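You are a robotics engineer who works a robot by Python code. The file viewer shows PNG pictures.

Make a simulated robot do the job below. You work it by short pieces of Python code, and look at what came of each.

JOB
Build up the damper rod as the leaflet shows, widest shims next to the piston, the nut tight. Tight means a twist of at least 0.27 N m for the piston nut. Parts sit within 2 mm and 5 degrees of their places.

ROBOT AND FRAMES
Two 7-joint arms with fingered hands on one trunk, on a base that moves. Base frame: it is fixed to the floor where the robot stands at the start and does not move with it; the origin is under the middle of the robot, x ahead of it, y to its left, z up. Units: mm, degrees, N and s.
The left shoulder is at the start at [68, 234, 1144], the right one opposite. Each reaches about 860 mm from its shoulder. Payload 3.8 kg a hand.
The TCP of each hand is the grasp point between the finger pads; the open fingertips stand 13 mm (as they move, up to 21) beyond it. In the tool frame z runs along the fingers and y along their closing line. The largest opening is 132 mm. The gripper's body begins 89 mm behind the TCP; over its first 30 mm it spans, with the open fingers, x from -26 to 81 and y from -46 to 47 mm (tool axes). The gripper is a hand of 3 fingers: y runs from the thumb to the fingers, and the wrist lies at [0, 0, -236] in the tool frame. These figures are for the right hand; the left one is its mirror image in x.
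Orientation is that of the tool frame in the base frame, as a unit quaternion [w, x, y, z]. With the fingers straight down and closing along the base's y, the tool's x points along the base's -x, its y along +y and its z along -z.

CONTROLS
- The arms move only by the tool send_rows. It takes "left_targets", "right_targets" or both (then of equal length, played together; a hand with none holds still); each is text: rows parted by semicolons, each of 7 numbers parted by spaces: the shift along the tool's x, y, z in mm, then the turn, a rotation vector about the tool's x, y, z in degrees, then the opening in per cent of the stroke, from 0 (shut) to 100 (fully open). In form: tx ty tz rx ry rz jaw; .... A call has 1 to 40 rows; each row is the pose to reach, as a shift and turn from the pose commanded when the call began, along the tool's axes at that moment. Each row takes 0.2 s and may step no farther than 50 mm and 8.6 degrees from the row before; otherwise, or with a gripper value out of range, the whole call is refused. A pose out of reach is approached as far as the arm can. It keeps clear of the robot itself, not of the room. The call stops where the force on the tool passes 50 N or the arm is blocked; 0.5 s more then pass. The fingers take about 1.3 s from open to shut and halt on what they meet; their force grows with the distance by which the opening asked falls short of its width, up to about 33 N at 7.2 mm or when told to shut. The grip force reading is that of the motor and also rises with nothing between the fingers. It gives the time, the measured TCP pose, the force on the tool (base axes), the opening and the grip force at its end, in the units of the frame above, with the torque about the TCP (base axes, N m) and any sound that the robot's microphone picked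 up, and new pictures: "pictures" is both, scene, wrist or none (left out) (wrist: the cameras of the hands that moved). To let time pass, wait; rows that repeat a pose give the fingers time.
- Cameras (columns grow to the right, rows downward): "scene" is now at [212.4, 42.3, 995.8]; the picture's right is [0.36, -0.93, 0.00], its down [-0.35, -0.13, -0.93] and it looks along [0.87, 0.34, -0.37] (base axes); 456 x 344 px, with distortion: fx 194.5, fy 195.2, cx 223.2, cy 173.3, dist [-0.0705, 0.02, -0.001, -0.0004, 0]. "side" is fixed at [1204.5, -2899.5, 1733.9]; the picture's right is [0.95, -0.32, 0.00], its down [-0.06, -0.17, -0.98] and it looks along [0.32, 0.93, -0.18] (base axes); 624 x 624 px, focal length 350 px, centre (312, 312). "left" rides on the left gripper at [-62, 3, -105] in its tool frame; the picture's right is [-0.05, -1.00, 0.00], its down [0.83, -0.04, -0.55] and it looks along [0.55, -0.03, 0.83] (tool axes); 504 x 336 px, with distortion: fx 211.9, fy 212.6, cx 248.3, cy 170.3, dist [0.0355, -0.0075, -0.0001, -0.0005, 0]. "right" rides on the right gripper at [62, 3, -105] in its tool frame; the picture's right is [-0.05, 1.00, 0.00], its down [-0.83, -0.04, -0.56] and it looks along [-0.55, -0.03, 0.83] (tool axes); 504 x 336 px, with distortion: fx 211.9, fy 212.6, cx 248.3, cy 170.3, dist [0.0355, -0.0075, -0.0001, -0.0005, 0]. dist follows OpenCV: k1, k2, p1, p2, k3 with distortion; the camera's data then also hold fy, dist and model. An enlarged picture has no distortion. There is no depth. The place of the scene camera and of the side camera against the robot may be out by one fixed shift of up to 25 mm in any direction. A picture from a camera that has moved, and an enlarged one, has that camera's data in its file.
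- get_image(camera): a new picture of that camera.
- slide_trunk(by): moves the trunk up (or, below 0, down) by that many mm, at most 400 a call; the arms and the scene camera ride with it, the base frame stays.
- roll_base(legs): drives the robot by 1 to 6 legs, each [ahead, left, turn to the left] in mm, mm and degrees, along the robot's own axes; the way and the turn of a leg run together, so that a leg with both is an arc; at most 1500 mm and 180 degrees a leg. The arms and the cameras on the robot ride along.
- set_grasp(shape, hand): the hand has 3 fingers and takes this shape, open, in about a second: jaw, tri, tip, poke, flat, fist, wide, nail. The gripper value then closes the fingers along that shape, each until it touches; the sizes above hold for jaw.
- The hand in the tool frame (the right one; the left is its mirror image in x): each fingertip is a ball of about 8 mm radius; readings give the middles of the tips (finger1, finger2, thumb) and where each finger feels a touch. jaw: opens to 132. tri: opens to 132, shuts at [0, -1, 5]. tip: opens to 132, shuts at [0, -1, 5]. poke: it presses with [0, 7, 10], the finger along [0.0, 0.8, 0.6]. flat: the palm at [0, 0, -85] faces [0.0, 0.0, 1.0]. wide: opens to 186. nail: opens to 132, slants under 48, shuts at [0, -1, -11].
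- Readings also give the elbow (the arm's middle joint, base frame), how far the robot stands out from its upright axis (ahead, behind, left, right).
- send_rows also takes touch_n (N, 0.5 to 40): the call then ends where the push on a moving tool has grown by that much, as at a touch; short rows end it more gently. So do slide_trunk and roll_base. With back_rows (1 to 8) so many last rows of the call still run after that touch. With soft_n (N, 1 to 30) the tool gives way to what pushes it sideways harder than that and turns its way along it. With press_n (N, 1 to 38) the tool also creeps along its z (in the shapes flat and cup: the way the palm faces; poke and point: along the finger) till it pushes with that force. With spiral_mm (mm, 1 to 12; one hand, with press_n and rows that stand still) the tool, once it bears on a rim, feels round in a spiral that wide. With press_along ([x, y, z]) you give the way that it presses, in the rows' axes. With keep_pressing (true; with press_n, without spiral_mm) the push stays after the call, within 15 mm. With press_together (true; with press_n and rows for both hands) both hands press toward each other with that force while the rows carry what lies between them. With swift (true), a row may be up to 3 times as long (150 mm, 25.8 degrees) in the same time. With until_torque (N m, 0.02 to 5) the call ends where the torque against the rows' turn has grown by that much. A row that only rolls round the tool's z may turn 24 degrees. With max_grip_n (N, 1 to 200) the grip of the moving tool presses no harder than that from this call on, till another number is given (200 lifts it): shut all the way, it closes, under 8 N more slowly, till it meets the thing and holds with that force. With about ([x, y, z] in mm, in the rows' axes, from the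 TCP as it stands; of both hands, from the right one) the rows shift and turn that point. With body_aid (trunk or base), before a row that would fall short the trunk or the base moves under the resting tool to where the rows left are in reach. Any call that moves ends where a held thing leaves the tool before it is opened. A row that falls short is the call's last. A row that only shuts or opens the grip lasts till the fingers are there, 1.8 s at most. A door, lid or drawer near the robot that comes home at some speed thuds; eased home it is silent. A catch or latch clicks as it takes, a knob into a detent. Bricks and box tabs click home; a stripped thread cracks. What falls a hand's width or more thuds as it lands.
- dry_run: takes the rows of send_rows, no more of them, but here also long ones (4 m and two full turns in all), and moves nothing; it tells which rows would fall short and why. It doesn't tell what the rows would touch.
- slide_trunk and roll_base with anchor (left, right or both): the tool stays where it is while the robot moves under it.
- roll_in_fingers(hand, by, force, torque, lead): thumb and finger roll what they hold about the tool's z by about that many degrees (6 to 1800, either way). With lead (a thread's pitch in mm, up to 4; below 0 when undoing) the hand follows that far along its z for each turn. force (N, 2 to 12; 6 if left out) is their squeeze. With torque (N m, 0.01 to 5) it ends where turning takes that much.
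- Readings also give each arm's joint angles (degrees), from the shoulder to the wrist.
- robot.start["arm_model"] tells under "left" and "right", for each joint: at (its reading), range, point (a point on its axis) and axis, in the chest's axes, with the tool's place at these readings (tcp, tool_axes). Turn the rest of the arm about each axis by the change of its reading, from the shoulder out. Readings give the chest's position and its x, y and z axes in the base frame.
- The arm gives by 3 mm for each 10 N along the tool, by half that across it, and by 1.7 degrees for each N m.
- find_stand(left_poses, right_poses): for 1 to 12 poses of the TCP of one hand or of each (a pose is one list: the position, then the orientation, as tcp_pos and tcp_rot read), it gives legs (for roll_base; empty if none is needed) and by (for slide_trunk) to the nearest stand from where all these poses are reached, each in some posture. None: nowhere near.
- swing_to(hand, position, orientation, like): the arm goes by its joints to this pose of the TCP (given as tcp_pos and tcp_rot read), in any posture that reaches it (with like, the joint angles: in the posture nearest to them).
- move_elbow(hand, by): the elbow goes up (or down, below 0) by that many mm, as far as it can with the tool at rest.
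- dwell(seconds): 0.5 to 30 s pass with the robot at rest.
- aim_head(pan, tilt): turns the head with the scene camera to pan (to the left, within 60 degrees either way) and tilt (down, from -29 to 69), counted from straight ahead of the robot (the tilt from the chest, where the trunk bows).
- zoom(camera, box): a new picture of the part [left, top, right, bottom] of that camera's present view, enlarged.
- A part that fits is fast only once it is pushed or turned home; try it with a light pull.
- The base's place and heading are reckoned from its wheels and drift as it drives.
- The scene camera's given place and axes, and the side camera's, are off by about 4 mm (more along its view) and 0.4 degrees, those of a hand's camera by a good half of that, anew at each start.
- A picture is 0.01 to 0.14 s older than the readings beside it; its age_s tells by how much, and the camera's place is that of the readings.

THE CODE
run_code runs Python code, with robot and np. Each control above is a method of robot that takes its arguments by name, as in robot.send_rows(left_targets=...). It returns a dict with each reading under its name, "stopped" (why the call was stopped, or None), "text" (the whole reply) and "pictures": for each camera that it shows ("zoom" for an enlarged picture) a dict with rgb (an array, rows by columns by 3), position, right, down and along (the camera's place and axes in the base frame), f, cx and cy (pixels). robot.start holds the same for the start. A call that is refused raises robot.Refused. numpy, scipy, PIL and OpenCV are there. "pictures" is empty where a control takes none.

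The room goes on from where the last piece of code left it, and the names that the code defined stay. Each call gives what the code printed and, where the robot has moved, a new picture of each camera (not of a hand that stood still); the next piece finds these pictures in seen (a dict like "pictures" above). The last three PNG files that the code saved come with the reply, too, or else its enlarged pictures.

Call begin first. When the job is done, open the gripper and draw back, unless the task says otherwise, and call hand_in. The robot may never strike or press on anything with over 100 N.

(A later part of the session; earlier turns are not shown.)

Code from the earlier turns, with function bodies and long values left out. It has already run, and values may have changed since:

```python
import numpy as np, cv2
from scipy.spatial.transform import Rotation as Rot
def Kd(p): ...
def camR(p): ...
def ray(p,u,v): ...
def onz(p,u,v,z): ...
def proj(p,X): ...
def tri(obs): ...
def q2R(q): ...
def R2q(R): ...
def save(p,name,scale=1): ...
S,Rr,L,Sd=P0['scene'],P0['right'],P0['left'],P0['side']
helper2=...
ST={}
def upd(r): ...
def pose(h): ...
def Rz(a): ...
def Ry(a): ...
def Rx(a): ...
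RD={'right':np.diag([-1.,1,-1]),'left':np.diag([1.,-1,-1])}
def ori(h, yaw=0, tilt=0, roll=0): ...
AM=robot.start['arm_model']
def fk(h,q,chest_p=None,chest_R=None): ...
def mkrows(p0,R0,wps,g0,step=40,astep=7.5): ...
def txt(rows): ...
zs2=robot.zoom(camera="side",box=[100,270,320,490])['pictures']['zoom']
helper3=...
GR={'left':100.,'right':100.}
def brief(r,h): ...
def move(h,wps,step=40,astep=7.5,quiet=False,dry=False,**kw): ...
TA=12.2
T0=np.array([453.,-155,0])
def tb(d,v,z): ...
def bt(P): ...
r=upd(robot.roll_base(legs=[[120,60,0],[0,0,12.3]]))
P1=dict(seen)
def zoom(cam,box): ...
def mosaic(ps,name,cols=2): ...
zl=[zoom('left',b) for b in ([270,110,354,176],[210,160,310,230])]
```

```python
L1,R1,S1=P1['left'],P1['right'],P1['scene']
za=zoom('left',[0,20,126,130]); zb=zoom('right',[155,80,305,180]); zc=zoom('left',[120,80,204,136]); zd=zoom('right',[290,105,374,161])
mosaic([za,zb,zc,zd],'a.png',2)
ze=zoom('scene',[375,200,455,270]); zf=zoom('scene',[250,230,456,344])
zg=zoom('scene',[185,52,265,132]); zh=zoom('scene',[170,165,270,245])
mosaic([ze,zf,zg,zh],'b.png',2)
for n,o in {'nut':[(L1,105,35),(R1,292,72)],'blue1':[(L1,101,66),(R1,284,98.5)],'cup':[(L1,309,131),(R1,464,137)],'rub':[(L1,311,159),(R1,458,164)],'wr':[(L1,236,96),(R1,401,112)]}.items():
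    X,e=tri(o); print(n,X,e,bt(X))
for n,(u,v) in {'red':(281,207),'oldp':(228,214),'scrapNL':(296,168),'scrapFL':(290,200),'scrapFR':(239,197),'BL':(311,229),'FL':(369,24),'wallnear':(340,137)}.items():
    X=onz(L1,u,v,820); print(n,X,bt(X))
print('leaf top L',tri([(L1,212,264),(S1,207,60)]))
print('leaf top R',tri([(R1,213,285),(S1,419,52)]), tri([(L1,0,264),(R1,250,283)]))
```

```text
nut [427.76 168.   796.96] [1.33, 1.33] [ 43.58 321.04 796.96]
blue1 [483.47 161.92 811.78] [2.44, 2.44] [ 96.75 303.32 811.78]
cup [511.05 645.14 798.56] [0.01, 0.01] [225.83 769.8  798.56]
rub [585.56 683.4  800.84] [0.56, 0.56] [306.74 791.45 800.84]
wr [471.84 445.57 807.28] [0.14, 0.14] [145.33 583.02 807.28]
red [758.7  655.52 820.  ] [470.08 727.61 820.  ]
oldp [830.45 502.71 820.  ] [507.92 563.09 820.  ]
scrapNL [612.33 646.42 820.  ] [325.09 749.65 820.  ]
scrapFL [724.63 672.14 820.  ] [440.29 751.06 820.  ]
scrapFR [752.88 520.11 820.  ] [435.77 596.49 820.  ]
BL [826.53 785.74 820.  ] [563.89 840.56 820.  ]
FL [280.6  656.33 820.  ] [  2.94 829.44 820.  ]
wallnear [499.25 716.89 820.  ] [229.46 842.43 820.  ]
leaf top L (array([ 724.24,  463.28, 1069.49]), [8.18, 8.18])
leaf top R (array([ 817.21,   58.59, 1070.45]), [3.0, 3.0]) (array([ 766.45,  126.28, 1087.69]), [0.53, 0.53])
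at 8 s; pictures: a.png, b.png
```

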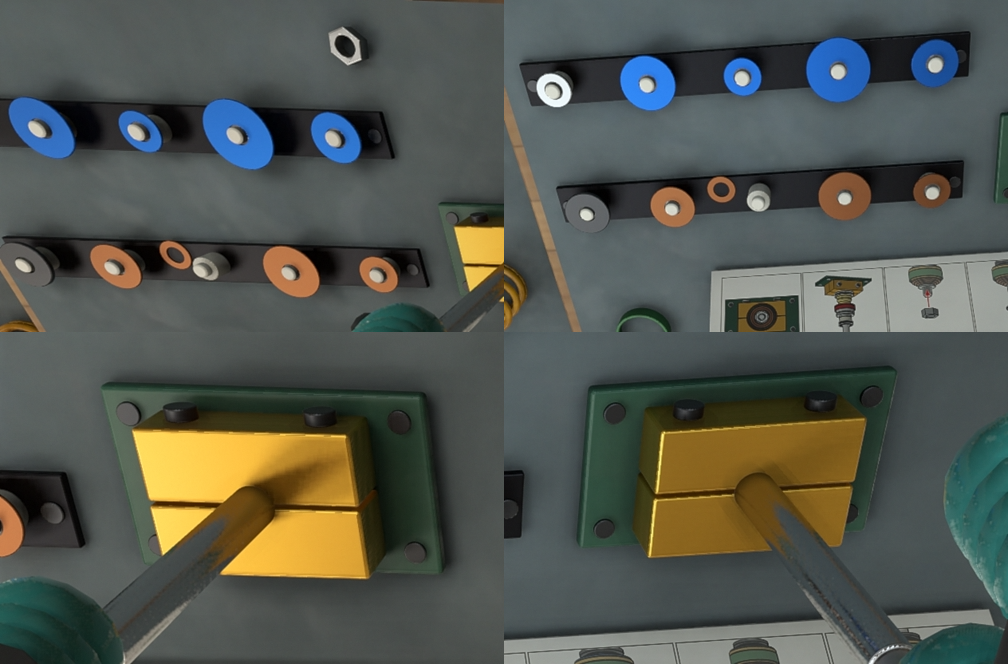

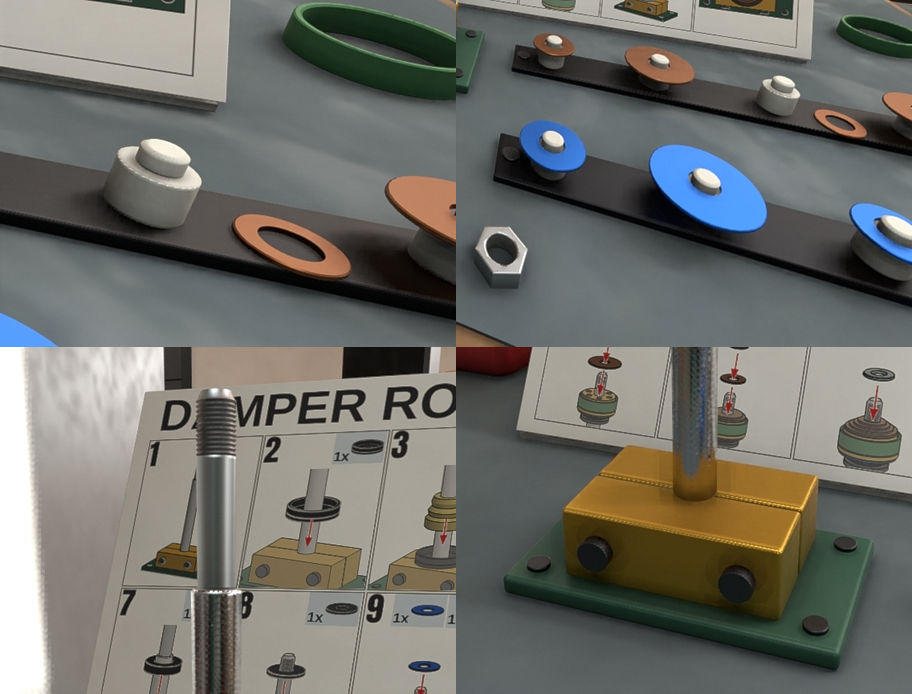

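```python
def grip(h,g,n=1,quiet=True,**kw):
    r=upd(robot.send_rows(**{h+'_targets':txt([[0,0,0,0,0,0,g]]*n)},**kw)); GR[h]=float(g)
    if not quiet: brief(r,h)
    return r
def shape(h,s):
    r=upd(robot.set_grasp(shape=s,hand=h)); GR[h]=100.; return r
def img(cam): return robot.get_image(camera=cam)['pictures'][cam]
ims=[]
for s in ('jaw','tri','tip','nail'):
    shape('right',s)
    for g in (60,40,30,20,10):
        grip('right',g); print(s,g,ST['right_grip_width'],ST['right_fingertips'],ST['right_finger_force'])
        if g==30: ims.append(img('right'))
mosaic(ims,'a.png',2)
```

```text
jaw 60 76.6 [[11.6, 46.9, 5.2], [-12.2, 46.4, 5.4], [0.3, -48.2, 3.9]] 0.1
jaw 40 51.6 [[12.5, 33.4, 6.0], [-11.6, 33.1, 5.5], [0.1, -34.8, 4.5]] 0.1
jaw 30 37.2 [[11.7, 26.0, 5.0], [-12.5, 25.6, 5.0], [0.4, -28.0, 3.8]] 0.0
jaw 20 27.0 [[12.2, 21.2, 4.5], [-11.5, 21.7, 4.7], [-0.3, -21.9, 4.3]] 0.2
jaw 10 12.0 [[11.9, 14.1, 4.9], [-12.0, 14.7, 4.2], [0.1, -15.1, 4.5]] 0.1
tri 60 78.8 [[12.0, 46.2, 5.0], [-12.4, 45.7, 5.3], [0.2, -48.6, 4.0]] 0.0
tri 40 52.0 [[12.1, 34.1, 5.3], [-12.1, 34.3, 5.5], [0.2, -35.0, 4.4]] 0.2
tri 30 35.5 [[12.5, 24.3, 4.2], [-11.4, 23.7, 3.8], [-0.1, -22.8, 2.9]] 0.1
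tri 20 26.8 [[12.5, 19.4, 5.9], [-11.6, 20.1, 5.3], [0.0, -20.9, 2.8]] 0.1
tri 10 12.3 [[11.6, 13.1, 5.2], [-12.4, 14.2, 5.3], [0.4, -14.0, 4.2]] 0.0
tip 60 77.3 [[11.8, 46.6, 5.6], [-11.3, 46.7, 5.4], [0.4, -47.7, 4.8]] 0.1
tip 40 47.6 [[11.7, 32.0, 4.7], [-11.9, 31.8, 5.0], [-0.4, -32.1, 4.4]] 0.0
tip 30 38.2 [[11.7, 27.4, 5.2], [-12.0, 26.7, 5.1], [-0.7, -28.6, 4.2]] 0.0
tip 20 26.3 [[12.9, 21.3, 5.2], [-12.6, 20.7, 4.9], [-0.2, -22.3, 3.7]] 0.0
tip 10 12.7 [[11.8, 14.3, 5.0], [-11.8, 14.0, 4.5], [-0.2, -14.9, 4.0]] 0.1
nail 60 78.6 [[12.3, 47.3, 4.7], [-12.3, 47.2, 4.6], [0.1, -47.8, 3.7]] 0.0
nail 40 52.7 [[12.4, 33.9, -8.6], [-12.0, 34.4, -8.1], [-0.1, -35.8, -5.1]] 0.2
nail 30 39.9 [[12.5, 27.4, -10.5], [-11.9, 27.6, -11.1], [-0.1, -29.0, -12.0]] 0.2
nail 20 24.6 [[12.5, 19.8, -10.8], [-13.2, 20.5, -11.6], [0.0, -21.4, -13.6]] 0.0
nail 10 12.6 [[11.7, 13.4, -10.6], [-11.9, 14.2, -11.5], [-0.2, -14.4, -11.7]] 0.0
at 37 s; pictures: scene, right, side, a.png
```

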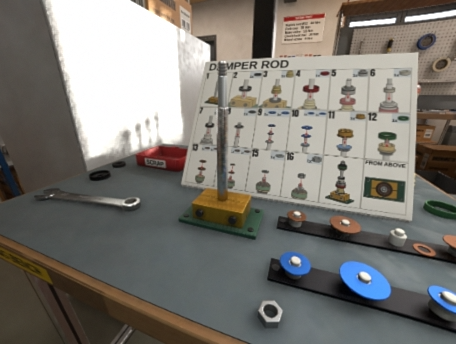

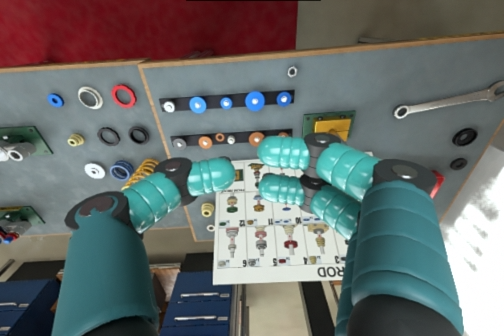

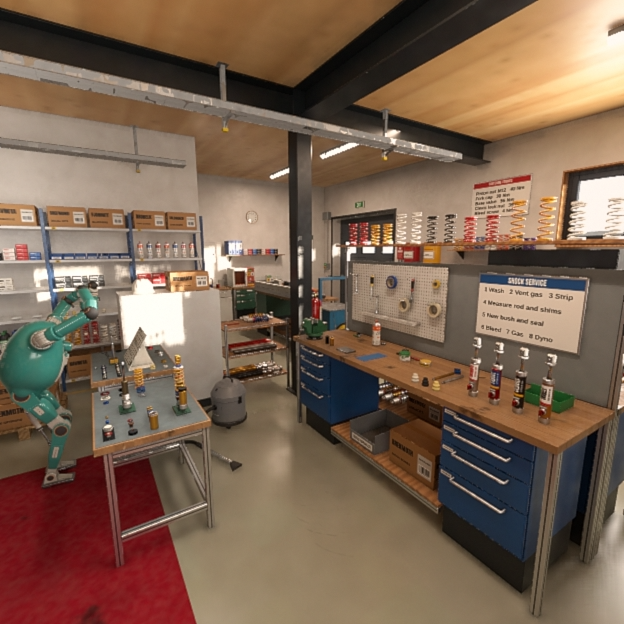

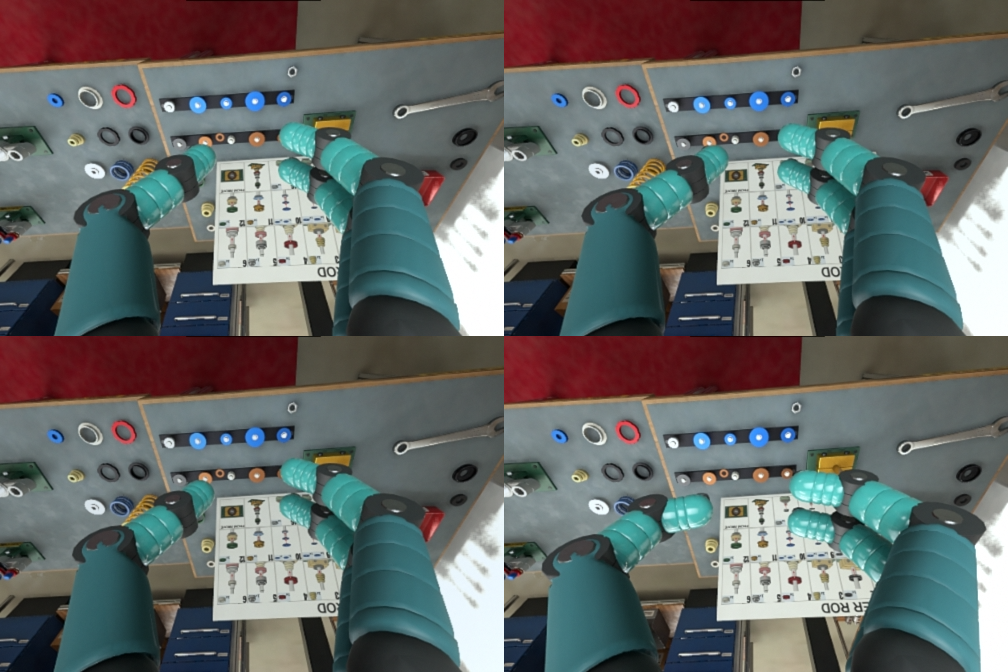

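```python
import inspect
helper4 = r'''
def zoom(cam,box): return robot.zoom(camera=cam,box=[float(b) for b in box])['pictures']['zoom']
def mosaic(ps,name,cols=2):
    ims=[np.asarray(p['rgb'] if isinstance(p,dict) else p) for p in ps]
    H=max(i.shape[0] for i in ims);W=max(i.shape[1] for i in ims)
    rows=(len(ims)+cols-1)//cols
    M=np.zeros((H*rows,W*cols,3),np.uint8)
    for k,i in enumerate(ims): M[(k//cols)*H:(k//cols)*H+i.shape[0],(k%cols)*W:(k%cols)*W+i.shape[1]]=i
    save(M,name)
def grip(h,g,n=1,quiet=True,**kw):
    r=upd(robot.send_rows(**{h+'_targets':txt([[0,0,0,0,0,0,g]]*n)},**kw)); GR[h]=float(g)
    if not quiet: brief(r,h)
    return r
def shape(h,s):
    r=upd(robot.set_grasp(shape=s,hand=h)); GR[h]=100.; return r
def img(cam): return robot.get_image(camera=cam)['pictures'][cam]
CAL={'left':np.zeros(6),'right':np.zeros(6),'scene':np.zeros(6)}
def corr(p,d):
    q=dict(p); Rc=camR(p).T
    Rn=Rc@Rot.from_rotvec(np.radians(d[3:6])).as_matrix()
    q['position']=np.array(p['position'])+Rc@d[:3]; q['right'],q['down'],q['along']=Rn.T
    return q
def look(cam,X,half,base=None,raw=False):
    base=img(cam) if base is None else base
    b=corr(base,CAL[cam]); u,v=proj(b,X); dist=(np.array(X)-b['position'])@b['along']
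    H,W=base['rgb'].shape[:2]
    hh=max(half*base['f']/dist,H/12); hw=hh*W/H
    hh=min(hh,H/2);hw=min(hw,W/2)
    u=np.clip(u,hw,W-hw); v=np.clip(v,hh,H-hh)
    z=zoom(cam,[u-hw,v-hh,u+hw,v+hh])
    return z if raw else corr(z,CAL[cam])
'''
open('helpers.py','a').write(helper4); exec(helper4)
shape('right','jaw')
blue=[onz(R1,u,v,811) for u,v in ((284,98.5),(254.5,101),(226,103),(197.5,104.5))]
cop=[onz(R1,u,v,811) for u,v in ((282.5,136.5),(256.5,139),(205.5,141.5))]
for b in blue+cop: print(b,bt(b))
V=[(tb(90,200,950),0,0),(tb(90,200,900),45,0),(tb(90,200,900),90,0),(tb(110,200,900),0,-20),(tb(90,200,900),-45,0),(tb(90,200,900),-90,0)]
move('right',[(tb(60,200,1100),ori('right',TA),None),(V[0][0],None,None)],dry=True)
move('right',[(p,ori('right',TA+y,t),None) for p,y,t in V[:4]],dry=True,step=100,astep=20)
move('right',[(p,ori('right',TA+y,t),None) for p,y,t in V[4:]],dry=True,step=100,astep=20)
```

```text
[481.15 161.79 811.  ] [ 94.46 303.69 811.  ]
[497.13  95.48 811.  ] [ 96.07 235.5  811.  ]
[512.01  30.51 811.  ] [ 96.88 168.85 811.  ]
[526.03 -34.96 811.  ] [ 96.75 101.89 811.  ]
[573.93 181.65 811.  ] [189.35 303.49 811.  ]
[591.04 117.05 811.  ] [192.42 236.74 811.  ]
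[618.64 -12.56 811.  ] [192.   104.22 811.  ]
every row is in reach
right fingertips at the last pose, as now bent (base frame): [[472.0, 131.0, 945.0], [495.0, 136.0, 945.0], [515.0, -10.0, 944.0]]
every row is in reach
right fingertips at the last pose, as now bent (base frame): [[490.0, 135.0, 899.0], [513.0, 140.0, 891.0], [533.0, -6.0, 895.0]]
every row is in reach
right fingertips at the last pose, as now bent (base frame): [[568.0, 89.0, 895.0], [573.0, 66.0, 895.0], [427.0, 47.0, 895.0]]
at 38 s; pictures: scene, right, side
```

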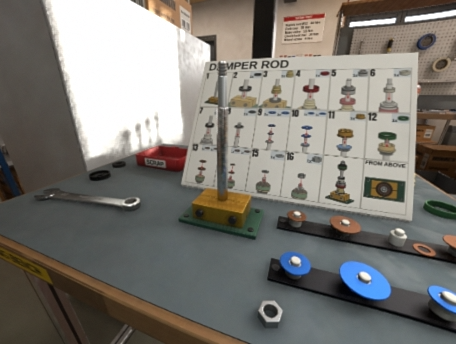

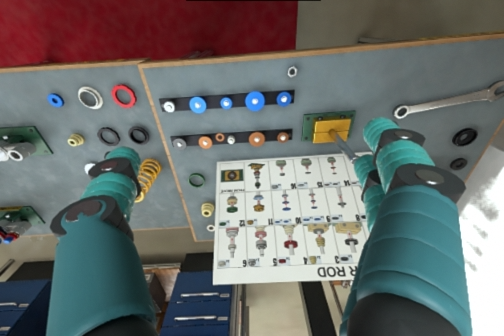

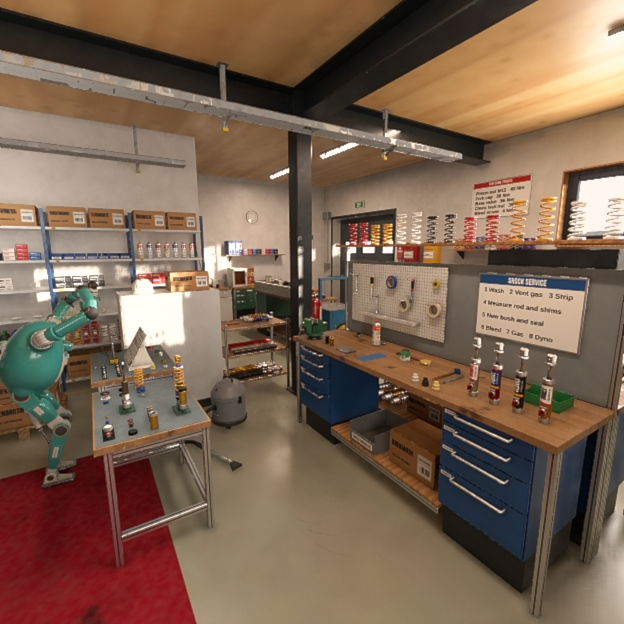

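```python
move('right',[(tb(60,200,1100),ori('right',TA),None),(V[0][0],None,None)])
shims=blue+cop
views=[]
def shoot(h,pts):
    b=img(h); d={'base':b,'pose':pose(h),'z':{}}
    for i,X in enumerate(pts):
        u,v=proj(b,X)
        if 25<u<480 and 25<v<310: d['z'][i]=look(h,X,32,b,raw=True)
    return d
views.append(shoot('right',shims))
mosaic(list(views[-1]['z'].values()),'a.png',3)
```

```text
t=39.4 stop=None right p=[497.6  62.6 948.7] F=[0.7, 0.2, 0.4] T=[-0.01, -0.02, -0.02] w=131.4 gf=0.0 q=[108.3, 54.8, -71.3, 123.5, 98.9, -89.3, 2.7] el=[545.9, -233.1, 1185.6]
at 39 s; pictures: scene, right, side, a.png
```

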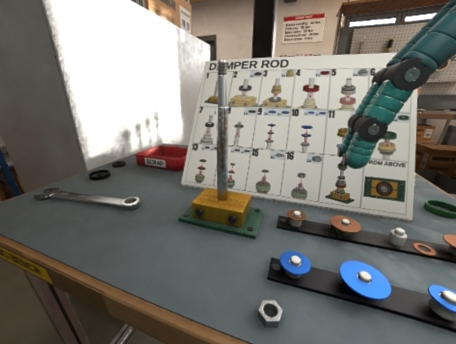

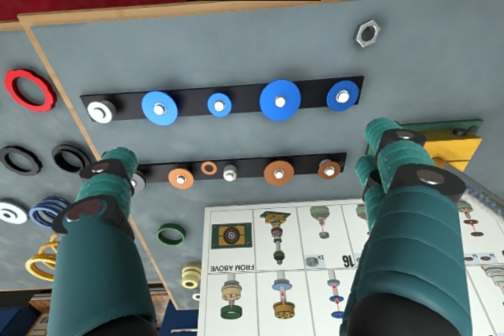

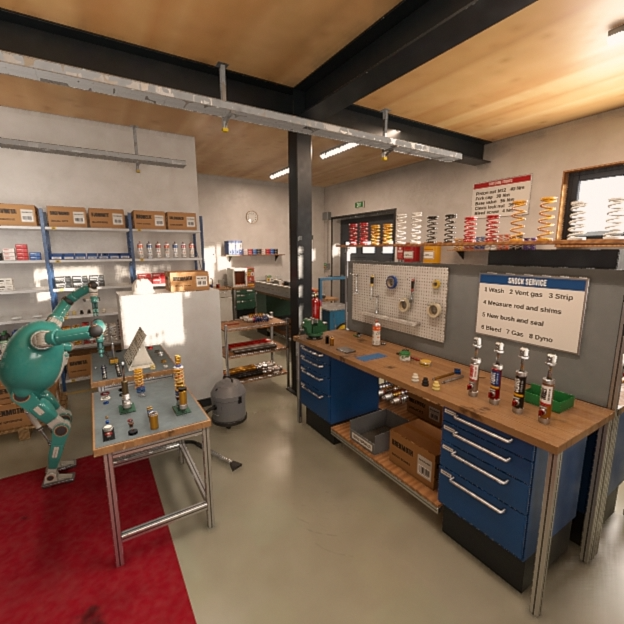

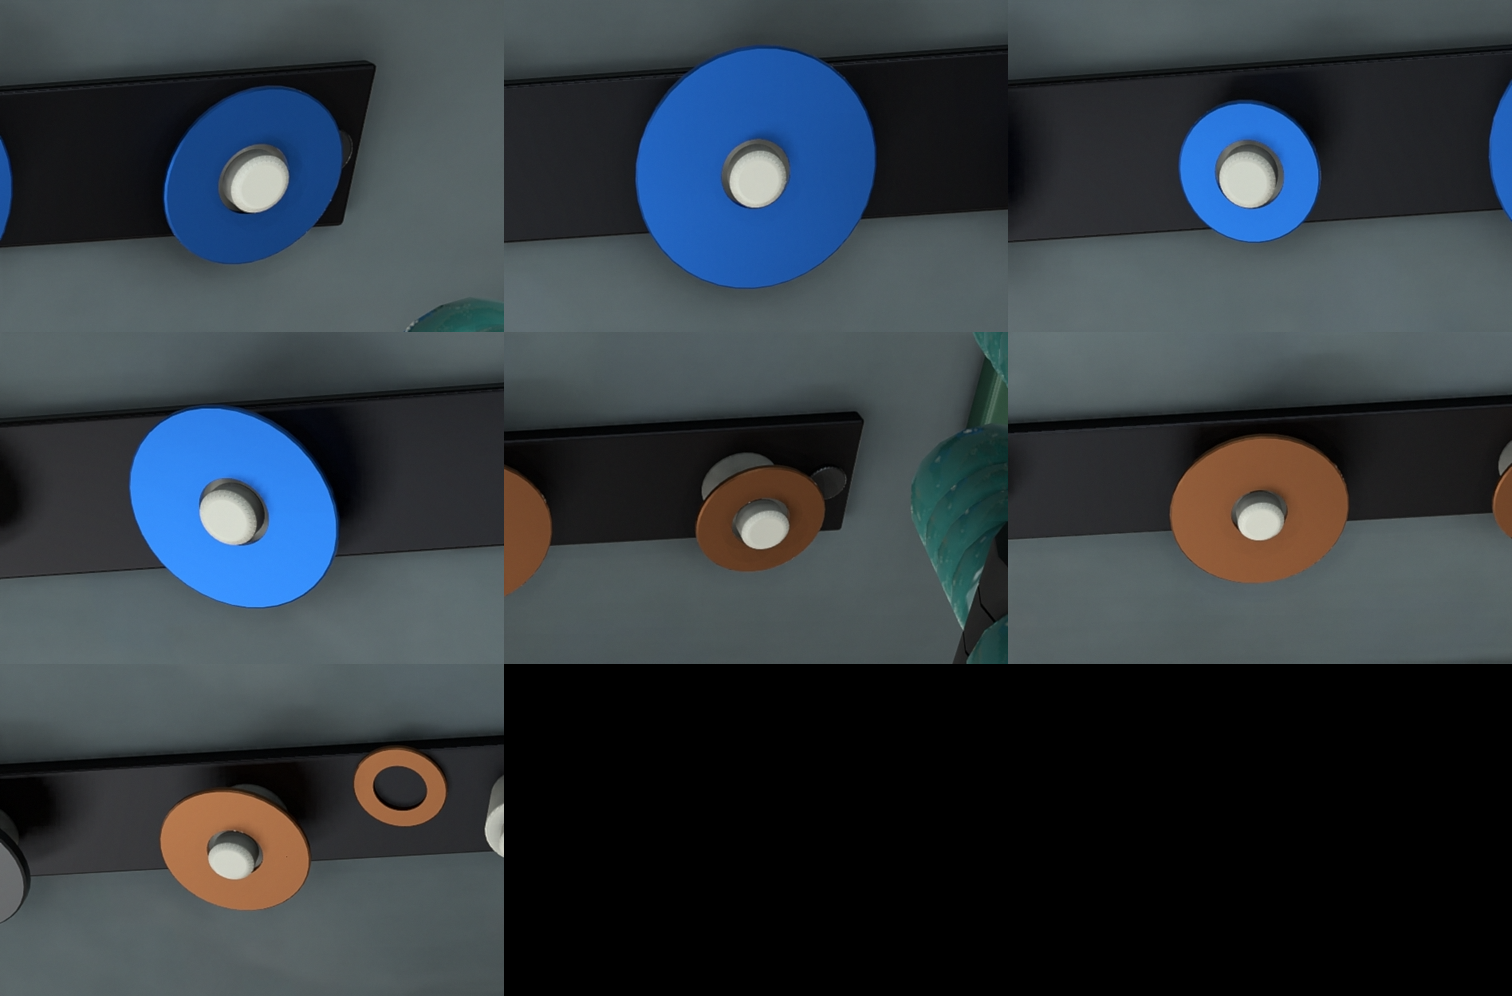

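```python
V=[(tb(90,200,900),0,0),(tb(90,200,900),45,0),(tb(90,200,900),90,0),(tb(100,200,900),0,-20),(tb(100,200,900),0,15),(tb(90,200,900),-45,0),(tb(90,200,900),-90,0),(tb(100,130,890),0,0),(tb(90,270,890),0,0)]
for p,y,t in V:
    r=move('right',[(p,ori('right',TA+y,t),None),(None,None,None),(None,None,None)])
    if r['stopped']: break
    views.append(shoot('right',shims))
mosaic([v['base'] for v in views[1:]],'a.png',3)
```

```text
t=40.4 stop=None right p=[499.7  59.6 900.5] F=[0.5, 0.6, 0.3] T=[0.0, 0.01, -0.01] w=131.4 gf=0.0 q=[103.1, 53.7, -74.7, 124.2, 91.7, -86.2, 2.5] el=[547.3, -233.6, 1156.8]
t=42.1 stop=None right p=[499.4  59.2 900.6] F=[0.1, 0.6, 1.0] T=[0.01, 0.01, -0.01] w=131.4 gf=0.0 q=[102.1, 53.6, -74.3, 124.1, 91.0, -86.3, -42.5] el=[547.8, -234.7, 1154.0]
t=43.8 stop=None right p=[499.1  59.2 900.2] F=[0.7, 0.1, 0.2] T=[0.02, 0.02, 0.01] w=131.4 gf=0.1 q=[102.8, 53.6, -74.3, 124.3, 91.4, -86.6, -86.9] el=[545.4, -235.6, 1151.6]
t=47.1 stop=None right p=[506.9  62.  899.2] F=[-0.1, -0.1, -0.3] T=[-0.04, 0.01, 0.0] w=131.4 gf=0.0 q=[103.2, 50.2, -77.7, 104.7, 110.7, -89.1, -14.4] el=[552.8, -215.2, 1151.1]
t=48.6 stop=None right p=[510.3  60.8 899.7] F=[-0.1, -0.5, -0.3] T=[0.03, 0.02, 0.01] w=131.4 gf=0.1 q=[108.7, 54.2, -82.5, 133.5, 76.8, -83.1, 14.8] el=[547.9, -232.0, 1179.2]
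t=50.5 stop=None right p=[498.4  59.5 900.6] F=[0.4, 0.6, 0.6] T=[-0.04, -0.02, 0.01] w=131.4 gf=0.1 q=[105.9, 53.9, -78.4, 124.2, 92.6, -83.6, 48.0] el=[545.9, -230.0, 1170.9]
t=52.2 stop=None right p=[498.4  60.9 900.5] F=[-0.7, -0.5, -0.2] T=[-0.04, 0.0, 0.01] w=131.4 gf=0.1 q=[106.2, 54.0, -79.1, 124.5, 92.1, -82.9, 93.1] el=[545.0, -231.5, 1171.9]
t=55.3 stop=None right p=[521.8  -7.9 889.7] F=[0.4, 0.0, 0.3] T=[0.01, 0.01, 0.02] w=131.4 gf=0.0 q=[101.4, 66.9, -78.2, 127.6, 91.7, -81.5, -7.4] el=[523.2, -302.5, 1170.0]
t=56.7 stop=None right p=[485.1 126.5 890.1] F=[-0.2, 0.0, 0.2] T=[0.02, -0.01, 0.02] w=131.4 gf=0.1 q=[108.5, 41.5, -79.6, 115.9, 91.7, -83.3, 7.4] el=[559.1, -164.8, 1160.7]
at 57 s; pictures: scene, right, side, a.png
```

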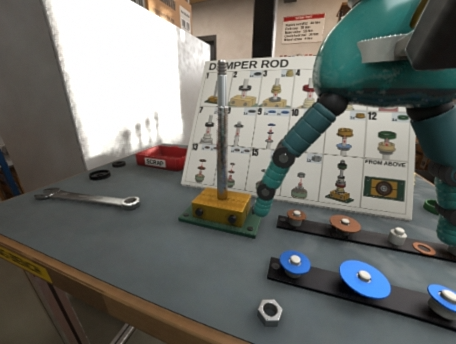

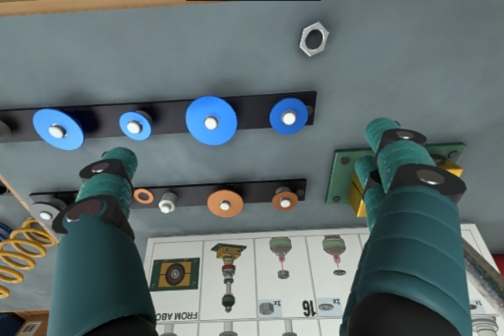

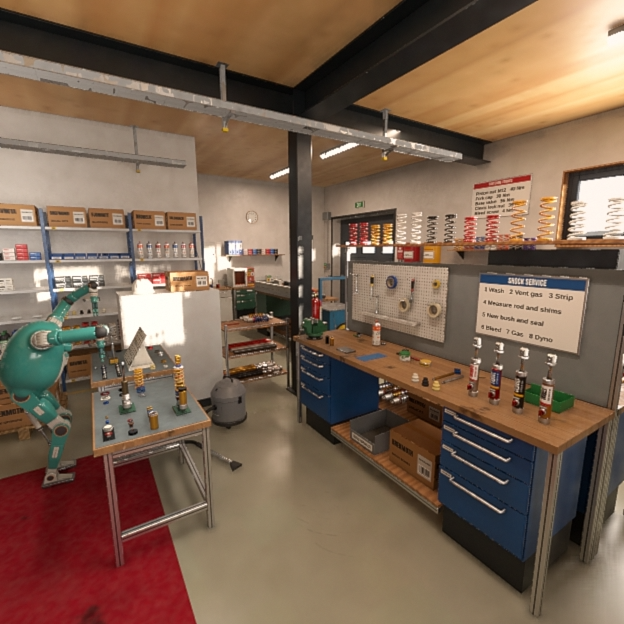

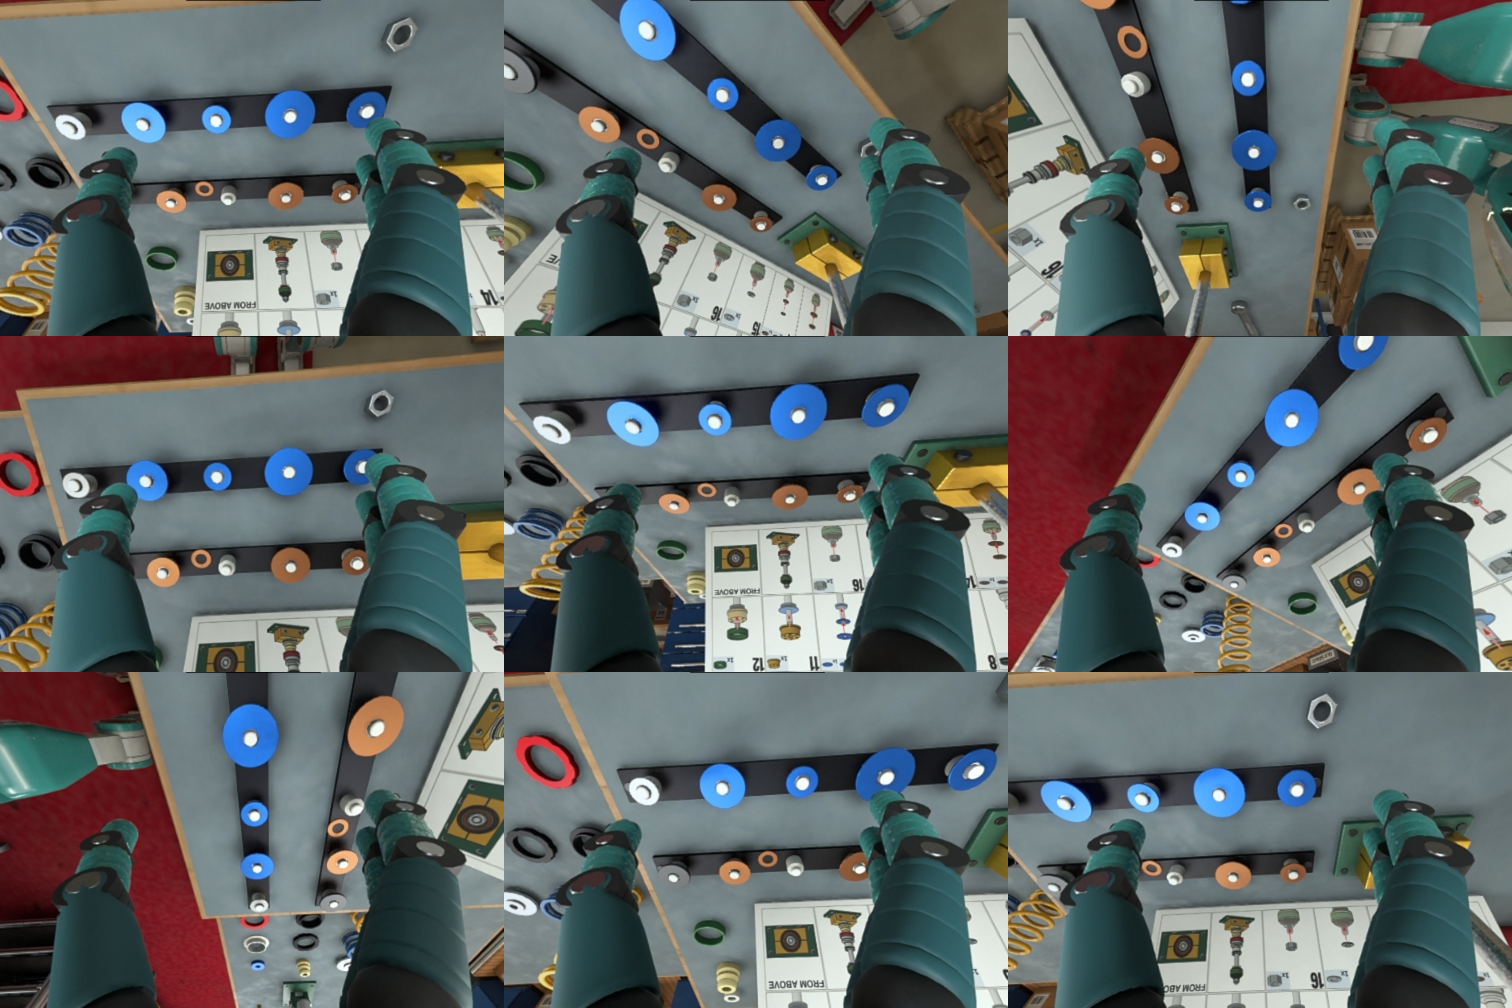

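```python
helper5 = r'''
from scipy.optimize import least_squares
def rays(p,uv):
    K,d=Kd(p); uv=np.asarray(uv,float).reshape(-1,1,2)
    x=cv2.undistortPoints(uv,K,d).reshape(-1,2)
    w=np.c_[x,np.ones(len(x))]@camR(p); return np.array(p['position'],float),w/np.linalg.norm(w,axis=1)[:,None]
def cmask(rgb,kind):
    a=cv2.GaussianBlur(np.asarray(rgb).astype(np.float32),(0,0),0.8); R,G,B=a[...,0],a[...,1],a[...,2]
    if kind=='blue': return (B-G>0.22*B)&(B-R>0.4*B)&(B>40)
    if kind=='cop': return (R-G>0.2*R)&(R-B>0.3*R)&(R>40)
    if kind=='red': return (R-G>0.45*R)&(R>40)
    if kind=='green': return (G-R>0.25*G)&(G-B>0.2*G)&(G>25)
def blob(p,kind,X):
    m=cmask(p['rgb'],kind).astype(np.uint8)
    cs,_=cv2.findContours(m,cv2.RETR_EXTERNAL,cv2.CHAIN_APPROX_NONE)
    c0=proj(p,X); cs=[c for c in cs if len(c)>100]
    if not cs: return None
    c=max(cs,key=lambda c: cv2.pointPolygonTest(c,(float(c0[0]),float(c0[1])),True))
    return c.reshape(-1,2).astype(float)
def sil_res(p,uv,C,r,t):
    o,w=rays(p,uv); out=[]
    for dz in (0,-t/2,-t):
        X=o+w*((C[2]+dz-o[2])/w[:,2])[:,None]
        out.append(np.hypot(X[:,0]-C[0],X[:,1]-C[1])-r)
    return np.min(out,axis=0)
'''
open('helpers.py','a').write(helper5); exec(helper5)
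def collect(views,shims,kinds):
    obs=[]
    for vi,v in enumerate(views):
        for i,p in v['z'].items():
            c=blob(p,kinds[i],shims[i])
            if c is None: continue
            e=cv2.fitEllipse(c.astype(np.float32)); area=cv2.contourArea(c.astype(np.float32))
            ratio=area/(np.pi*e[1][0]*e[1][1]/4)
            th=np.radians(e[2]); d=c-np.array(e[0]); q=np.c_[d@[np.cos(th),np.sin(th)]/(e[1][0]/2),d@[-np.sin(th),np.cos(th)]/(e[1][1]/2)]
            dev=np.std(np.hypot(*q.T))
            if dev<0.012: obs.append((vi,i,{k:w for k,w in p.items() if k!='rgb'},c[::max(1,len(c)//40)]))
    return obs
kinds=['blue']*4+['cop']*3
obs=collect(views,shims,kinds); print(len(obs))
def calib(obs,shims,fix=False):
    n=len(shims)
    def res(x):
        d=x[:6]; out=[]
        for vi,i,p,c in obs:
            s=x[6+4*i:10+4*i]; out.append(sil_res(corr(p,d),c,s[:3],s[3],1.0))
        out.append(d/np.array([2,2,2,.25,.25,.25])*(1.5 if not fix else 1e3))
        return np.concatenate(out)
    x0=np.r_[np.zeros(6),np.concatenate([np.r_[s,16] for s in shims])]
    s=least_squares(res,x0,loss='soft_l1',f_scale=0.5)
    print('cal',s.x[:6],'rms',np.sqrt(np.mean(s.fun[:-6]**2)))
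    print(s.x[6:].reshape(-1,4))
    return s.x
x=calib(obs,shims,True)
x=calib(obs,shims)
for vi in range(len(views)):
    ds=[]
    for v,i,p,c in obs:
        if v!=vi: continue
        s=x[6+4*i:10+4*i]
        f=least_squares(lambda y: sil_res(corr(p,x[:6]),c,[s[0]+y[0],s[1]+y[1],s[2]],s[3],1.0),[0,0]); ds.append(f.x)
    print(vi,len(ds),np.mean(ds,0),np.std(ds,0))
```

```text
54
cal [ 0. -0. -0.  0.  0. -0.] rms 0.8733966650882536
[[480.99 159.69 821.78  15.98]
 [495.72  95.46 821.24  22.04]
 [510.46  31.18 821.64  13.07]
 [525.57 -33.56 820.95  19.06]
 [573.7  180.72 821.36  13.73]
 [588.09 116.74 821.59  19.72]
 [617.66 -11.99 821.76  16.69]]
cal [-1.73 -2.44  0.29 -0.4   0.69 -0.45] rms 0.7622621040830402
[[479.36 159.22 821.08  16.  ]
 [495.11  95.59 819.51  22.17]
 [510.61  31.28 819.91  13.11]
 [526.62 -33.18 819.22  19.09]
 [572.67 182.48 819.95  13.88]
 [587.57 118.08 820.43  19.87]
 [618.02 -10.43 820.93  16.71]]
0 7 [ 0.19 -1.28] [0.23 0.24]
1 6 [ 0.56 -0.39] [0.22 0.22]
2 6 [-0.88  0.44] [0.19 0.3 ]
3 4 [-0.25 -1.32] [0.55 0.48]
4 4 [-0.19  0.48] [0.25 0.17]
5 7 [-0.07  0.08] [0.12 0.16]
6 5 [ 0.13 -0.44] [0.47 0.59]
7 5 [-1.08  1.15] [0.36 0.27]
8 4 [0.82 0.7 ] [0.43 0.56]
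9 6 [0.31 0.45] [0.18 0.16]
at 57 s; pictures: none, as the robot has not moved
```

```python
def calib2(obs,shims,nv,sp=0.6,sr=0.2):
    n=len(shims)
    def res(x):
        d=x[:6]; out=[]; E=x[6+4*n:].reshape(nv,6)
        for vi,i,p,c in obs:
            s=x[6+4*i:10+4*i]; out.append(sil_res(corr(p,d+E[vi]),c[::3],s[:3],s[3],1.0)/0.15)
        out.append(d/np.array([2,2,3,.25,.25,.25]))
        out.append((E/np.array([sp]*3+[sr]*3)).ravel())
        return np.concatenate(out)
    x0=np.r_[np.zeros(6),np.concatenate([np.r_[s[:2],820,16] for s in shims]),np.zeros(nv*6)]
    s=least_squares(res,x0,max_nfev=30)
    print('cal',s.x[:6],'rms',np.sqrt(np.mean(s.fun[:-6-6*nv]**2))*.15)
    cov=np.linalg.inv(s.jac.T@s.jac); print('sd',np.sqrt(np.diag(cov))[:10])
    print(s.x[6:6+4*n].reshape(-1,4)); print(s.x[6+4*n:].reshape(nv,6))
    return s.x
x2=calib2(obs,shims,len(views))
grip('right',30)
r=move('right',[(tb(42,200,890),ori('right',TA),None),(tb(42,200,835),None,None),(None,None,None)])
r=move('right',[(tb(42,200,808),None,None)],step=1.5,touch_n=2.0)
print(r['text'])
```

```text
cal [ 0.42 -1.06  0.95 -0.38  0.05 -0.2 ] rms 0.10952708804371374
sd [0.35 0.75 1.23 0.08 0.12 0.16 0.48 0.67 1.44 0.09]
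[[481.32 158.74 822.88  15.79]
 [496.18  95.33 822.77  21.77]
 [510.92  31.83 823.05  12.91]
 [525.59 -31.59 823.3   18.8 ]
 [572.59 179.95 823.48  13.58]
 [587.3  116.47 823.71  19.53]
 [616.76 -10.39 824.09  16.52]]
[[ 1.37 -0.22 -0.42 -0.07  0.06 -0.05]
 [ 0.68 -0.28 -1.13 -0.05 -0.02 -0.04]
 [-0.82  0.44  0.39  0.05 -0.14 -0.16]
 [-0.49  0.24 -0.24 -0.09 -0.16 -0.15]
 [-0.08 -0.11  0.07  0.03 -0.13 -0.03]
 [-0.46  0.35 -0.05 -0.05  0.05 -0.08]
 [ 0.08 -0.38  0.81 -0.02  0.19  0.07]
 [ 0.21  0.92  0.25  0.05  0.29  0.34]
 [ 0.51 -1.15 -0.15  0.    0.02 -0.03]
 [-0.95  0.09  0.51 -0.09 -0.13 -0.01]]
t=60.5 stop=None right p=[452.4  51.4 834.5] F=[-1.2, 0.1, -0.8] T=[0.01, -0.01, -0.01] w=39.3 gf=0.0 q=[100.3, 50.8, -84.9, 131.6, 80.8, -79.2, 13.1] el=[548.1, -223.9, 1128.5]
t=64.3 stop=stopped in row 16 (right hand): the force on the tool changed by as much as was asked; the commanded pose now lies on the row's line, as far along as the tool got right p=[452.3  50.4 814.4] F=[0.7, -0.4, 0.3] T=[0.0, -0.02, 0.02] w=40.3 gf=0.1 q=[98.1, 50.1, -86.5, 130.9, 77.4, -78.3, 13.1] el=[552.1, -227.3, 1117.8]
time: 64.3
left_tcp_pos: [400.7, 456.0, 1199.7]
left_tcp_rot: [0.002, 0.995, 0.103, 0.0]
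left_force: [0.2, -0.6, 0.0]
left_ft_torque: [0.03, 0.0, 0.03]
left_grip_width: 131.9
left_finger_force: 0.1
left_shape: jaw
left_fingertips: [[-12.0, 73.8, 5.2], [12.7, 74.3, 4.4], [0.2, -75.3, 4.0]]
left_joint angles: [154.9, 96.1, -94.7, 105.5, -54.2, 114.5, 136.1]
left_elbow: [167.9, 584.0, 1296.8]
right_tcp_pos: [452.3, 50.4, 814.4]
right_tcp_rot: [0.001, -0.106, 0.994, 0.001]
right_force: [0.7, -0.4, 0.3]
right_ft_torque: [0.0, -0.02, 0.02]
right_grip_width: 40.3
right_finger_force: 0.1
right_shape: jaw
right_fingertips: [[12.3, 27.2, 5.4], [-11.4, 27.1, 4.7], [-0.1, -29.1, 3.9]]
right_joint angles: [98.1, 50.1, -86.5, 130.9, 77.4, -78.3, 13.1]
right_elbow: [552.1, -227.3, 1117.8]
right joints allow a turn about the tool's z of: [160.0, -190.0]
trunk travel left (down, up): [-425.0, 57.0]
robot x, y, heading: [116.3, 55.8, 12.2]
stands out: [428.0, 280.0, 577.0, 434.0]
chest position: [140.3, 62.7, 1127.3]
chest axes: [[0.9188, 0.1945, -0.3436], [-0.2071, 0.9783, 0.0], [0.3361, 0.0712, 0.9391]]
head pan, tilt: [21.2, 21.8]
stopped in row 16 (right hand): the force on the tool changed by as much as was asked; the commanded pose now lies on the row's line, as far along as the tool got
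at 64 s; pictures: scene, right, side
```

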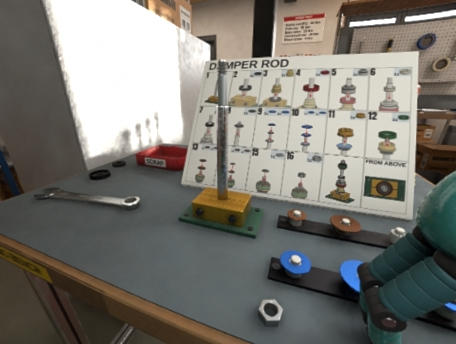

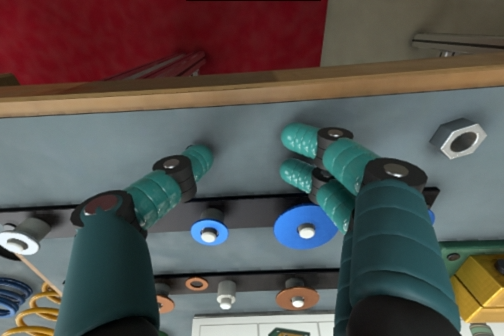

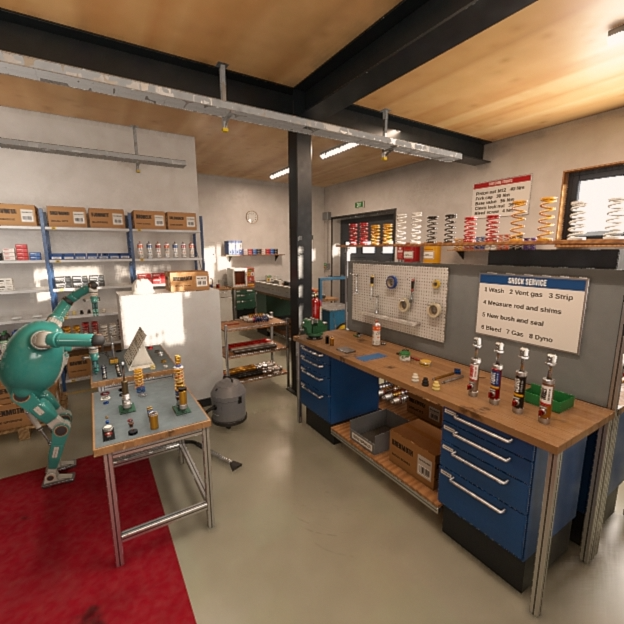

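```python
def rel(h,d,n=1,hold=2,g=None,rot=(0,0,0),quiet=False,**kw):
    # shift d in BASE axes from the commanded pose, n rows + hold rows
    p0,R0=pose(h); dt=R0.T@np.array(d,float); g=GR[h] if g is None else g; rt=R0.T@np.array(rot,float)
    rows=[np.r_[dt*i/n,rt*i/n,g] for i in range(1,n+1)]+[np.r_[dt,rt,g]]*hold
    r=upd(robot.send_rows(**{h+'_targets':txt(rows)},**kw)); GR[h]=float(g)
    if not quiet: 
        p,R=pose(h); print(f"stop={'Y:'+r['stopped'][:70] if r['stopped'] else None} p={p} F={ST[h+'_force']} T={ST[h+'_ft_torque']} w={ST[h+'_grip_width']} gf={ST[h+'_finger_force']}")
    return r
open('helpers.py','a').write('')
tot=0
for dz in (1,-0.5,-0.5,-0.5,-0.5,-0.5,1.5,2,2,2):
    tot+=dz; print(tot,end=' '); r=rel('right',(0,0,dz),hold=4)
print(r['text'])
views.append(shoot('right',shims))
r=rel('right',(0,0,25),n=2); 
views.append(shoot('right',shims))
```

```text
1 stop=None p=[453.3  49.  815.3] F=[-0.5, 0.2, -0.3] T=[0.02, 0.03, -0.01] w=40.3 gf=0.1
0.5 stop=None p=[453.3  49.1 815.3] F=[0.5, 0.4, 0.0] T=[0.0, -0.04, -0.02] w=40.3 gf=0.0
0.0 stop=None p=[451.9  48.9 815.2] F=[-0.8, -0.5, 0.2] T=[0.0, -0.02, -0.02] w=40.3 gf=0.1
-0.5 stop=None p=[450.6  49.9 814.1] F=[0.2, -0.6, 0.0] T=[-0.03, -0.04, 0.05] w=40.3 gf=0.0
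-1.0 stop=None p=[450.6  49.9 814.1] F=[-0.3, 0.1, 0.2] T=[0.0, 0.01, -0.02] w=40.3 gf=0.1
-1.5 stop=None p=[452.2  49.5 813.7] F=[0.3, -1.9, 3.1] T=[0.01, -0.01, 0.0] w=39.0 gf=0.1
0.0 stop=None p=[452.3  49.6 814. ] F=[-0.1, 0.5, 1.1] T=[0.01, 0.01, -0.02] w=40.0 gf=0.0
2.0 stop=None p=[452.5  49.  816.8] F=[0.8, -0.1, -0.3] T=[-0.05, 0.0, 0.01] w=40.0 gf=0.0
4.0 stop=None p=[451.8  49.  819.2] F=[0.1, -0.5, 0.1] T=[-0.02, 0.01, -0.01] w=40.0 gf=0.1
6.0 stop=None p=[451.5  48.8 819.9] F=[-0.8, -1.0, -0.8] T=[-0.02, -0.02, 0.03] w=40.0 gf=0.1
time: 75.7
left_tcp_pos: [400.8, 456.0, 1199.7]
left_tcp_rot: [0.002, 0.995, 0.103, 0.0]
left_force: [-0.2, -0.6, 0.9]
left_mean force: [0.03, 0.36, 0.36]
left_ft_torque: [0.04, -0.01, -0.02]
left_grip_width: 131.9
left_finger_force: 0.1
left_shape: jaw
left_fingertips: [[-12.0, 73.8, 5.2], [12.7, 74.3, 4.4], [0.2, -75.3, 4.0]]
left_joint angles: [154.9, 96.1, -94.7, 105.5, -54.2, 114.5, 136.1]
left_elbow: [167.9, 584.0, 1296.8]
right_tcp_pos: [451.5, 48.8, 819.9]
right_tcp_rot: [0.001, -0.106, 0.994, 0.001]
right_force: [-0.8, -1.0, -0.8]
right_mean force: [0.12, -0.1, 0.15]
right_ft_torque: [-0.02, -0.02, 0.03]
right_grip_width: 40.0
right_finger_force: 0.1
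right_shape: jaw
right_fingertips: [[11.6, 27.9, 5.3], [-12.4, 28.3, 5.1], [0.1, -30.1, 4.3]]
right_joint angles: [98.6, 50.4, -85.9, 131.2, 78.4, -78.6, 13.1]
right_elbow: [550.2, -225.2, 1119.4]
right joints allow a turn about the tool's z of: [160.0, -190.0]
trunk travel left (down, up): [-425.0, 57.0]
robot x, y, heading: [116.3, 55.8, 12.2]
stands out: [427.0, 280.0, 577.0, 435.0]
chest position: [140.4, 62.7, 1127.3]
chest axes: [[0.9188, 0.1945, -0.3436], [-0.2071, 0.9783, 0.0], [0.3361, 0.0712, 0.9391]]
head pan, tilt: [21.2, 21.8]
stop=None p=[452.   48.6 844.3] F=[-0.2, 0.1, -0.3] T=[-0.01, -0.02, 0.01] w=40.0 gf=0.1
at 77 s; pictures: scene, right, side, 209_zoom.png, 210_zoom.png, 211_zoom.png
```

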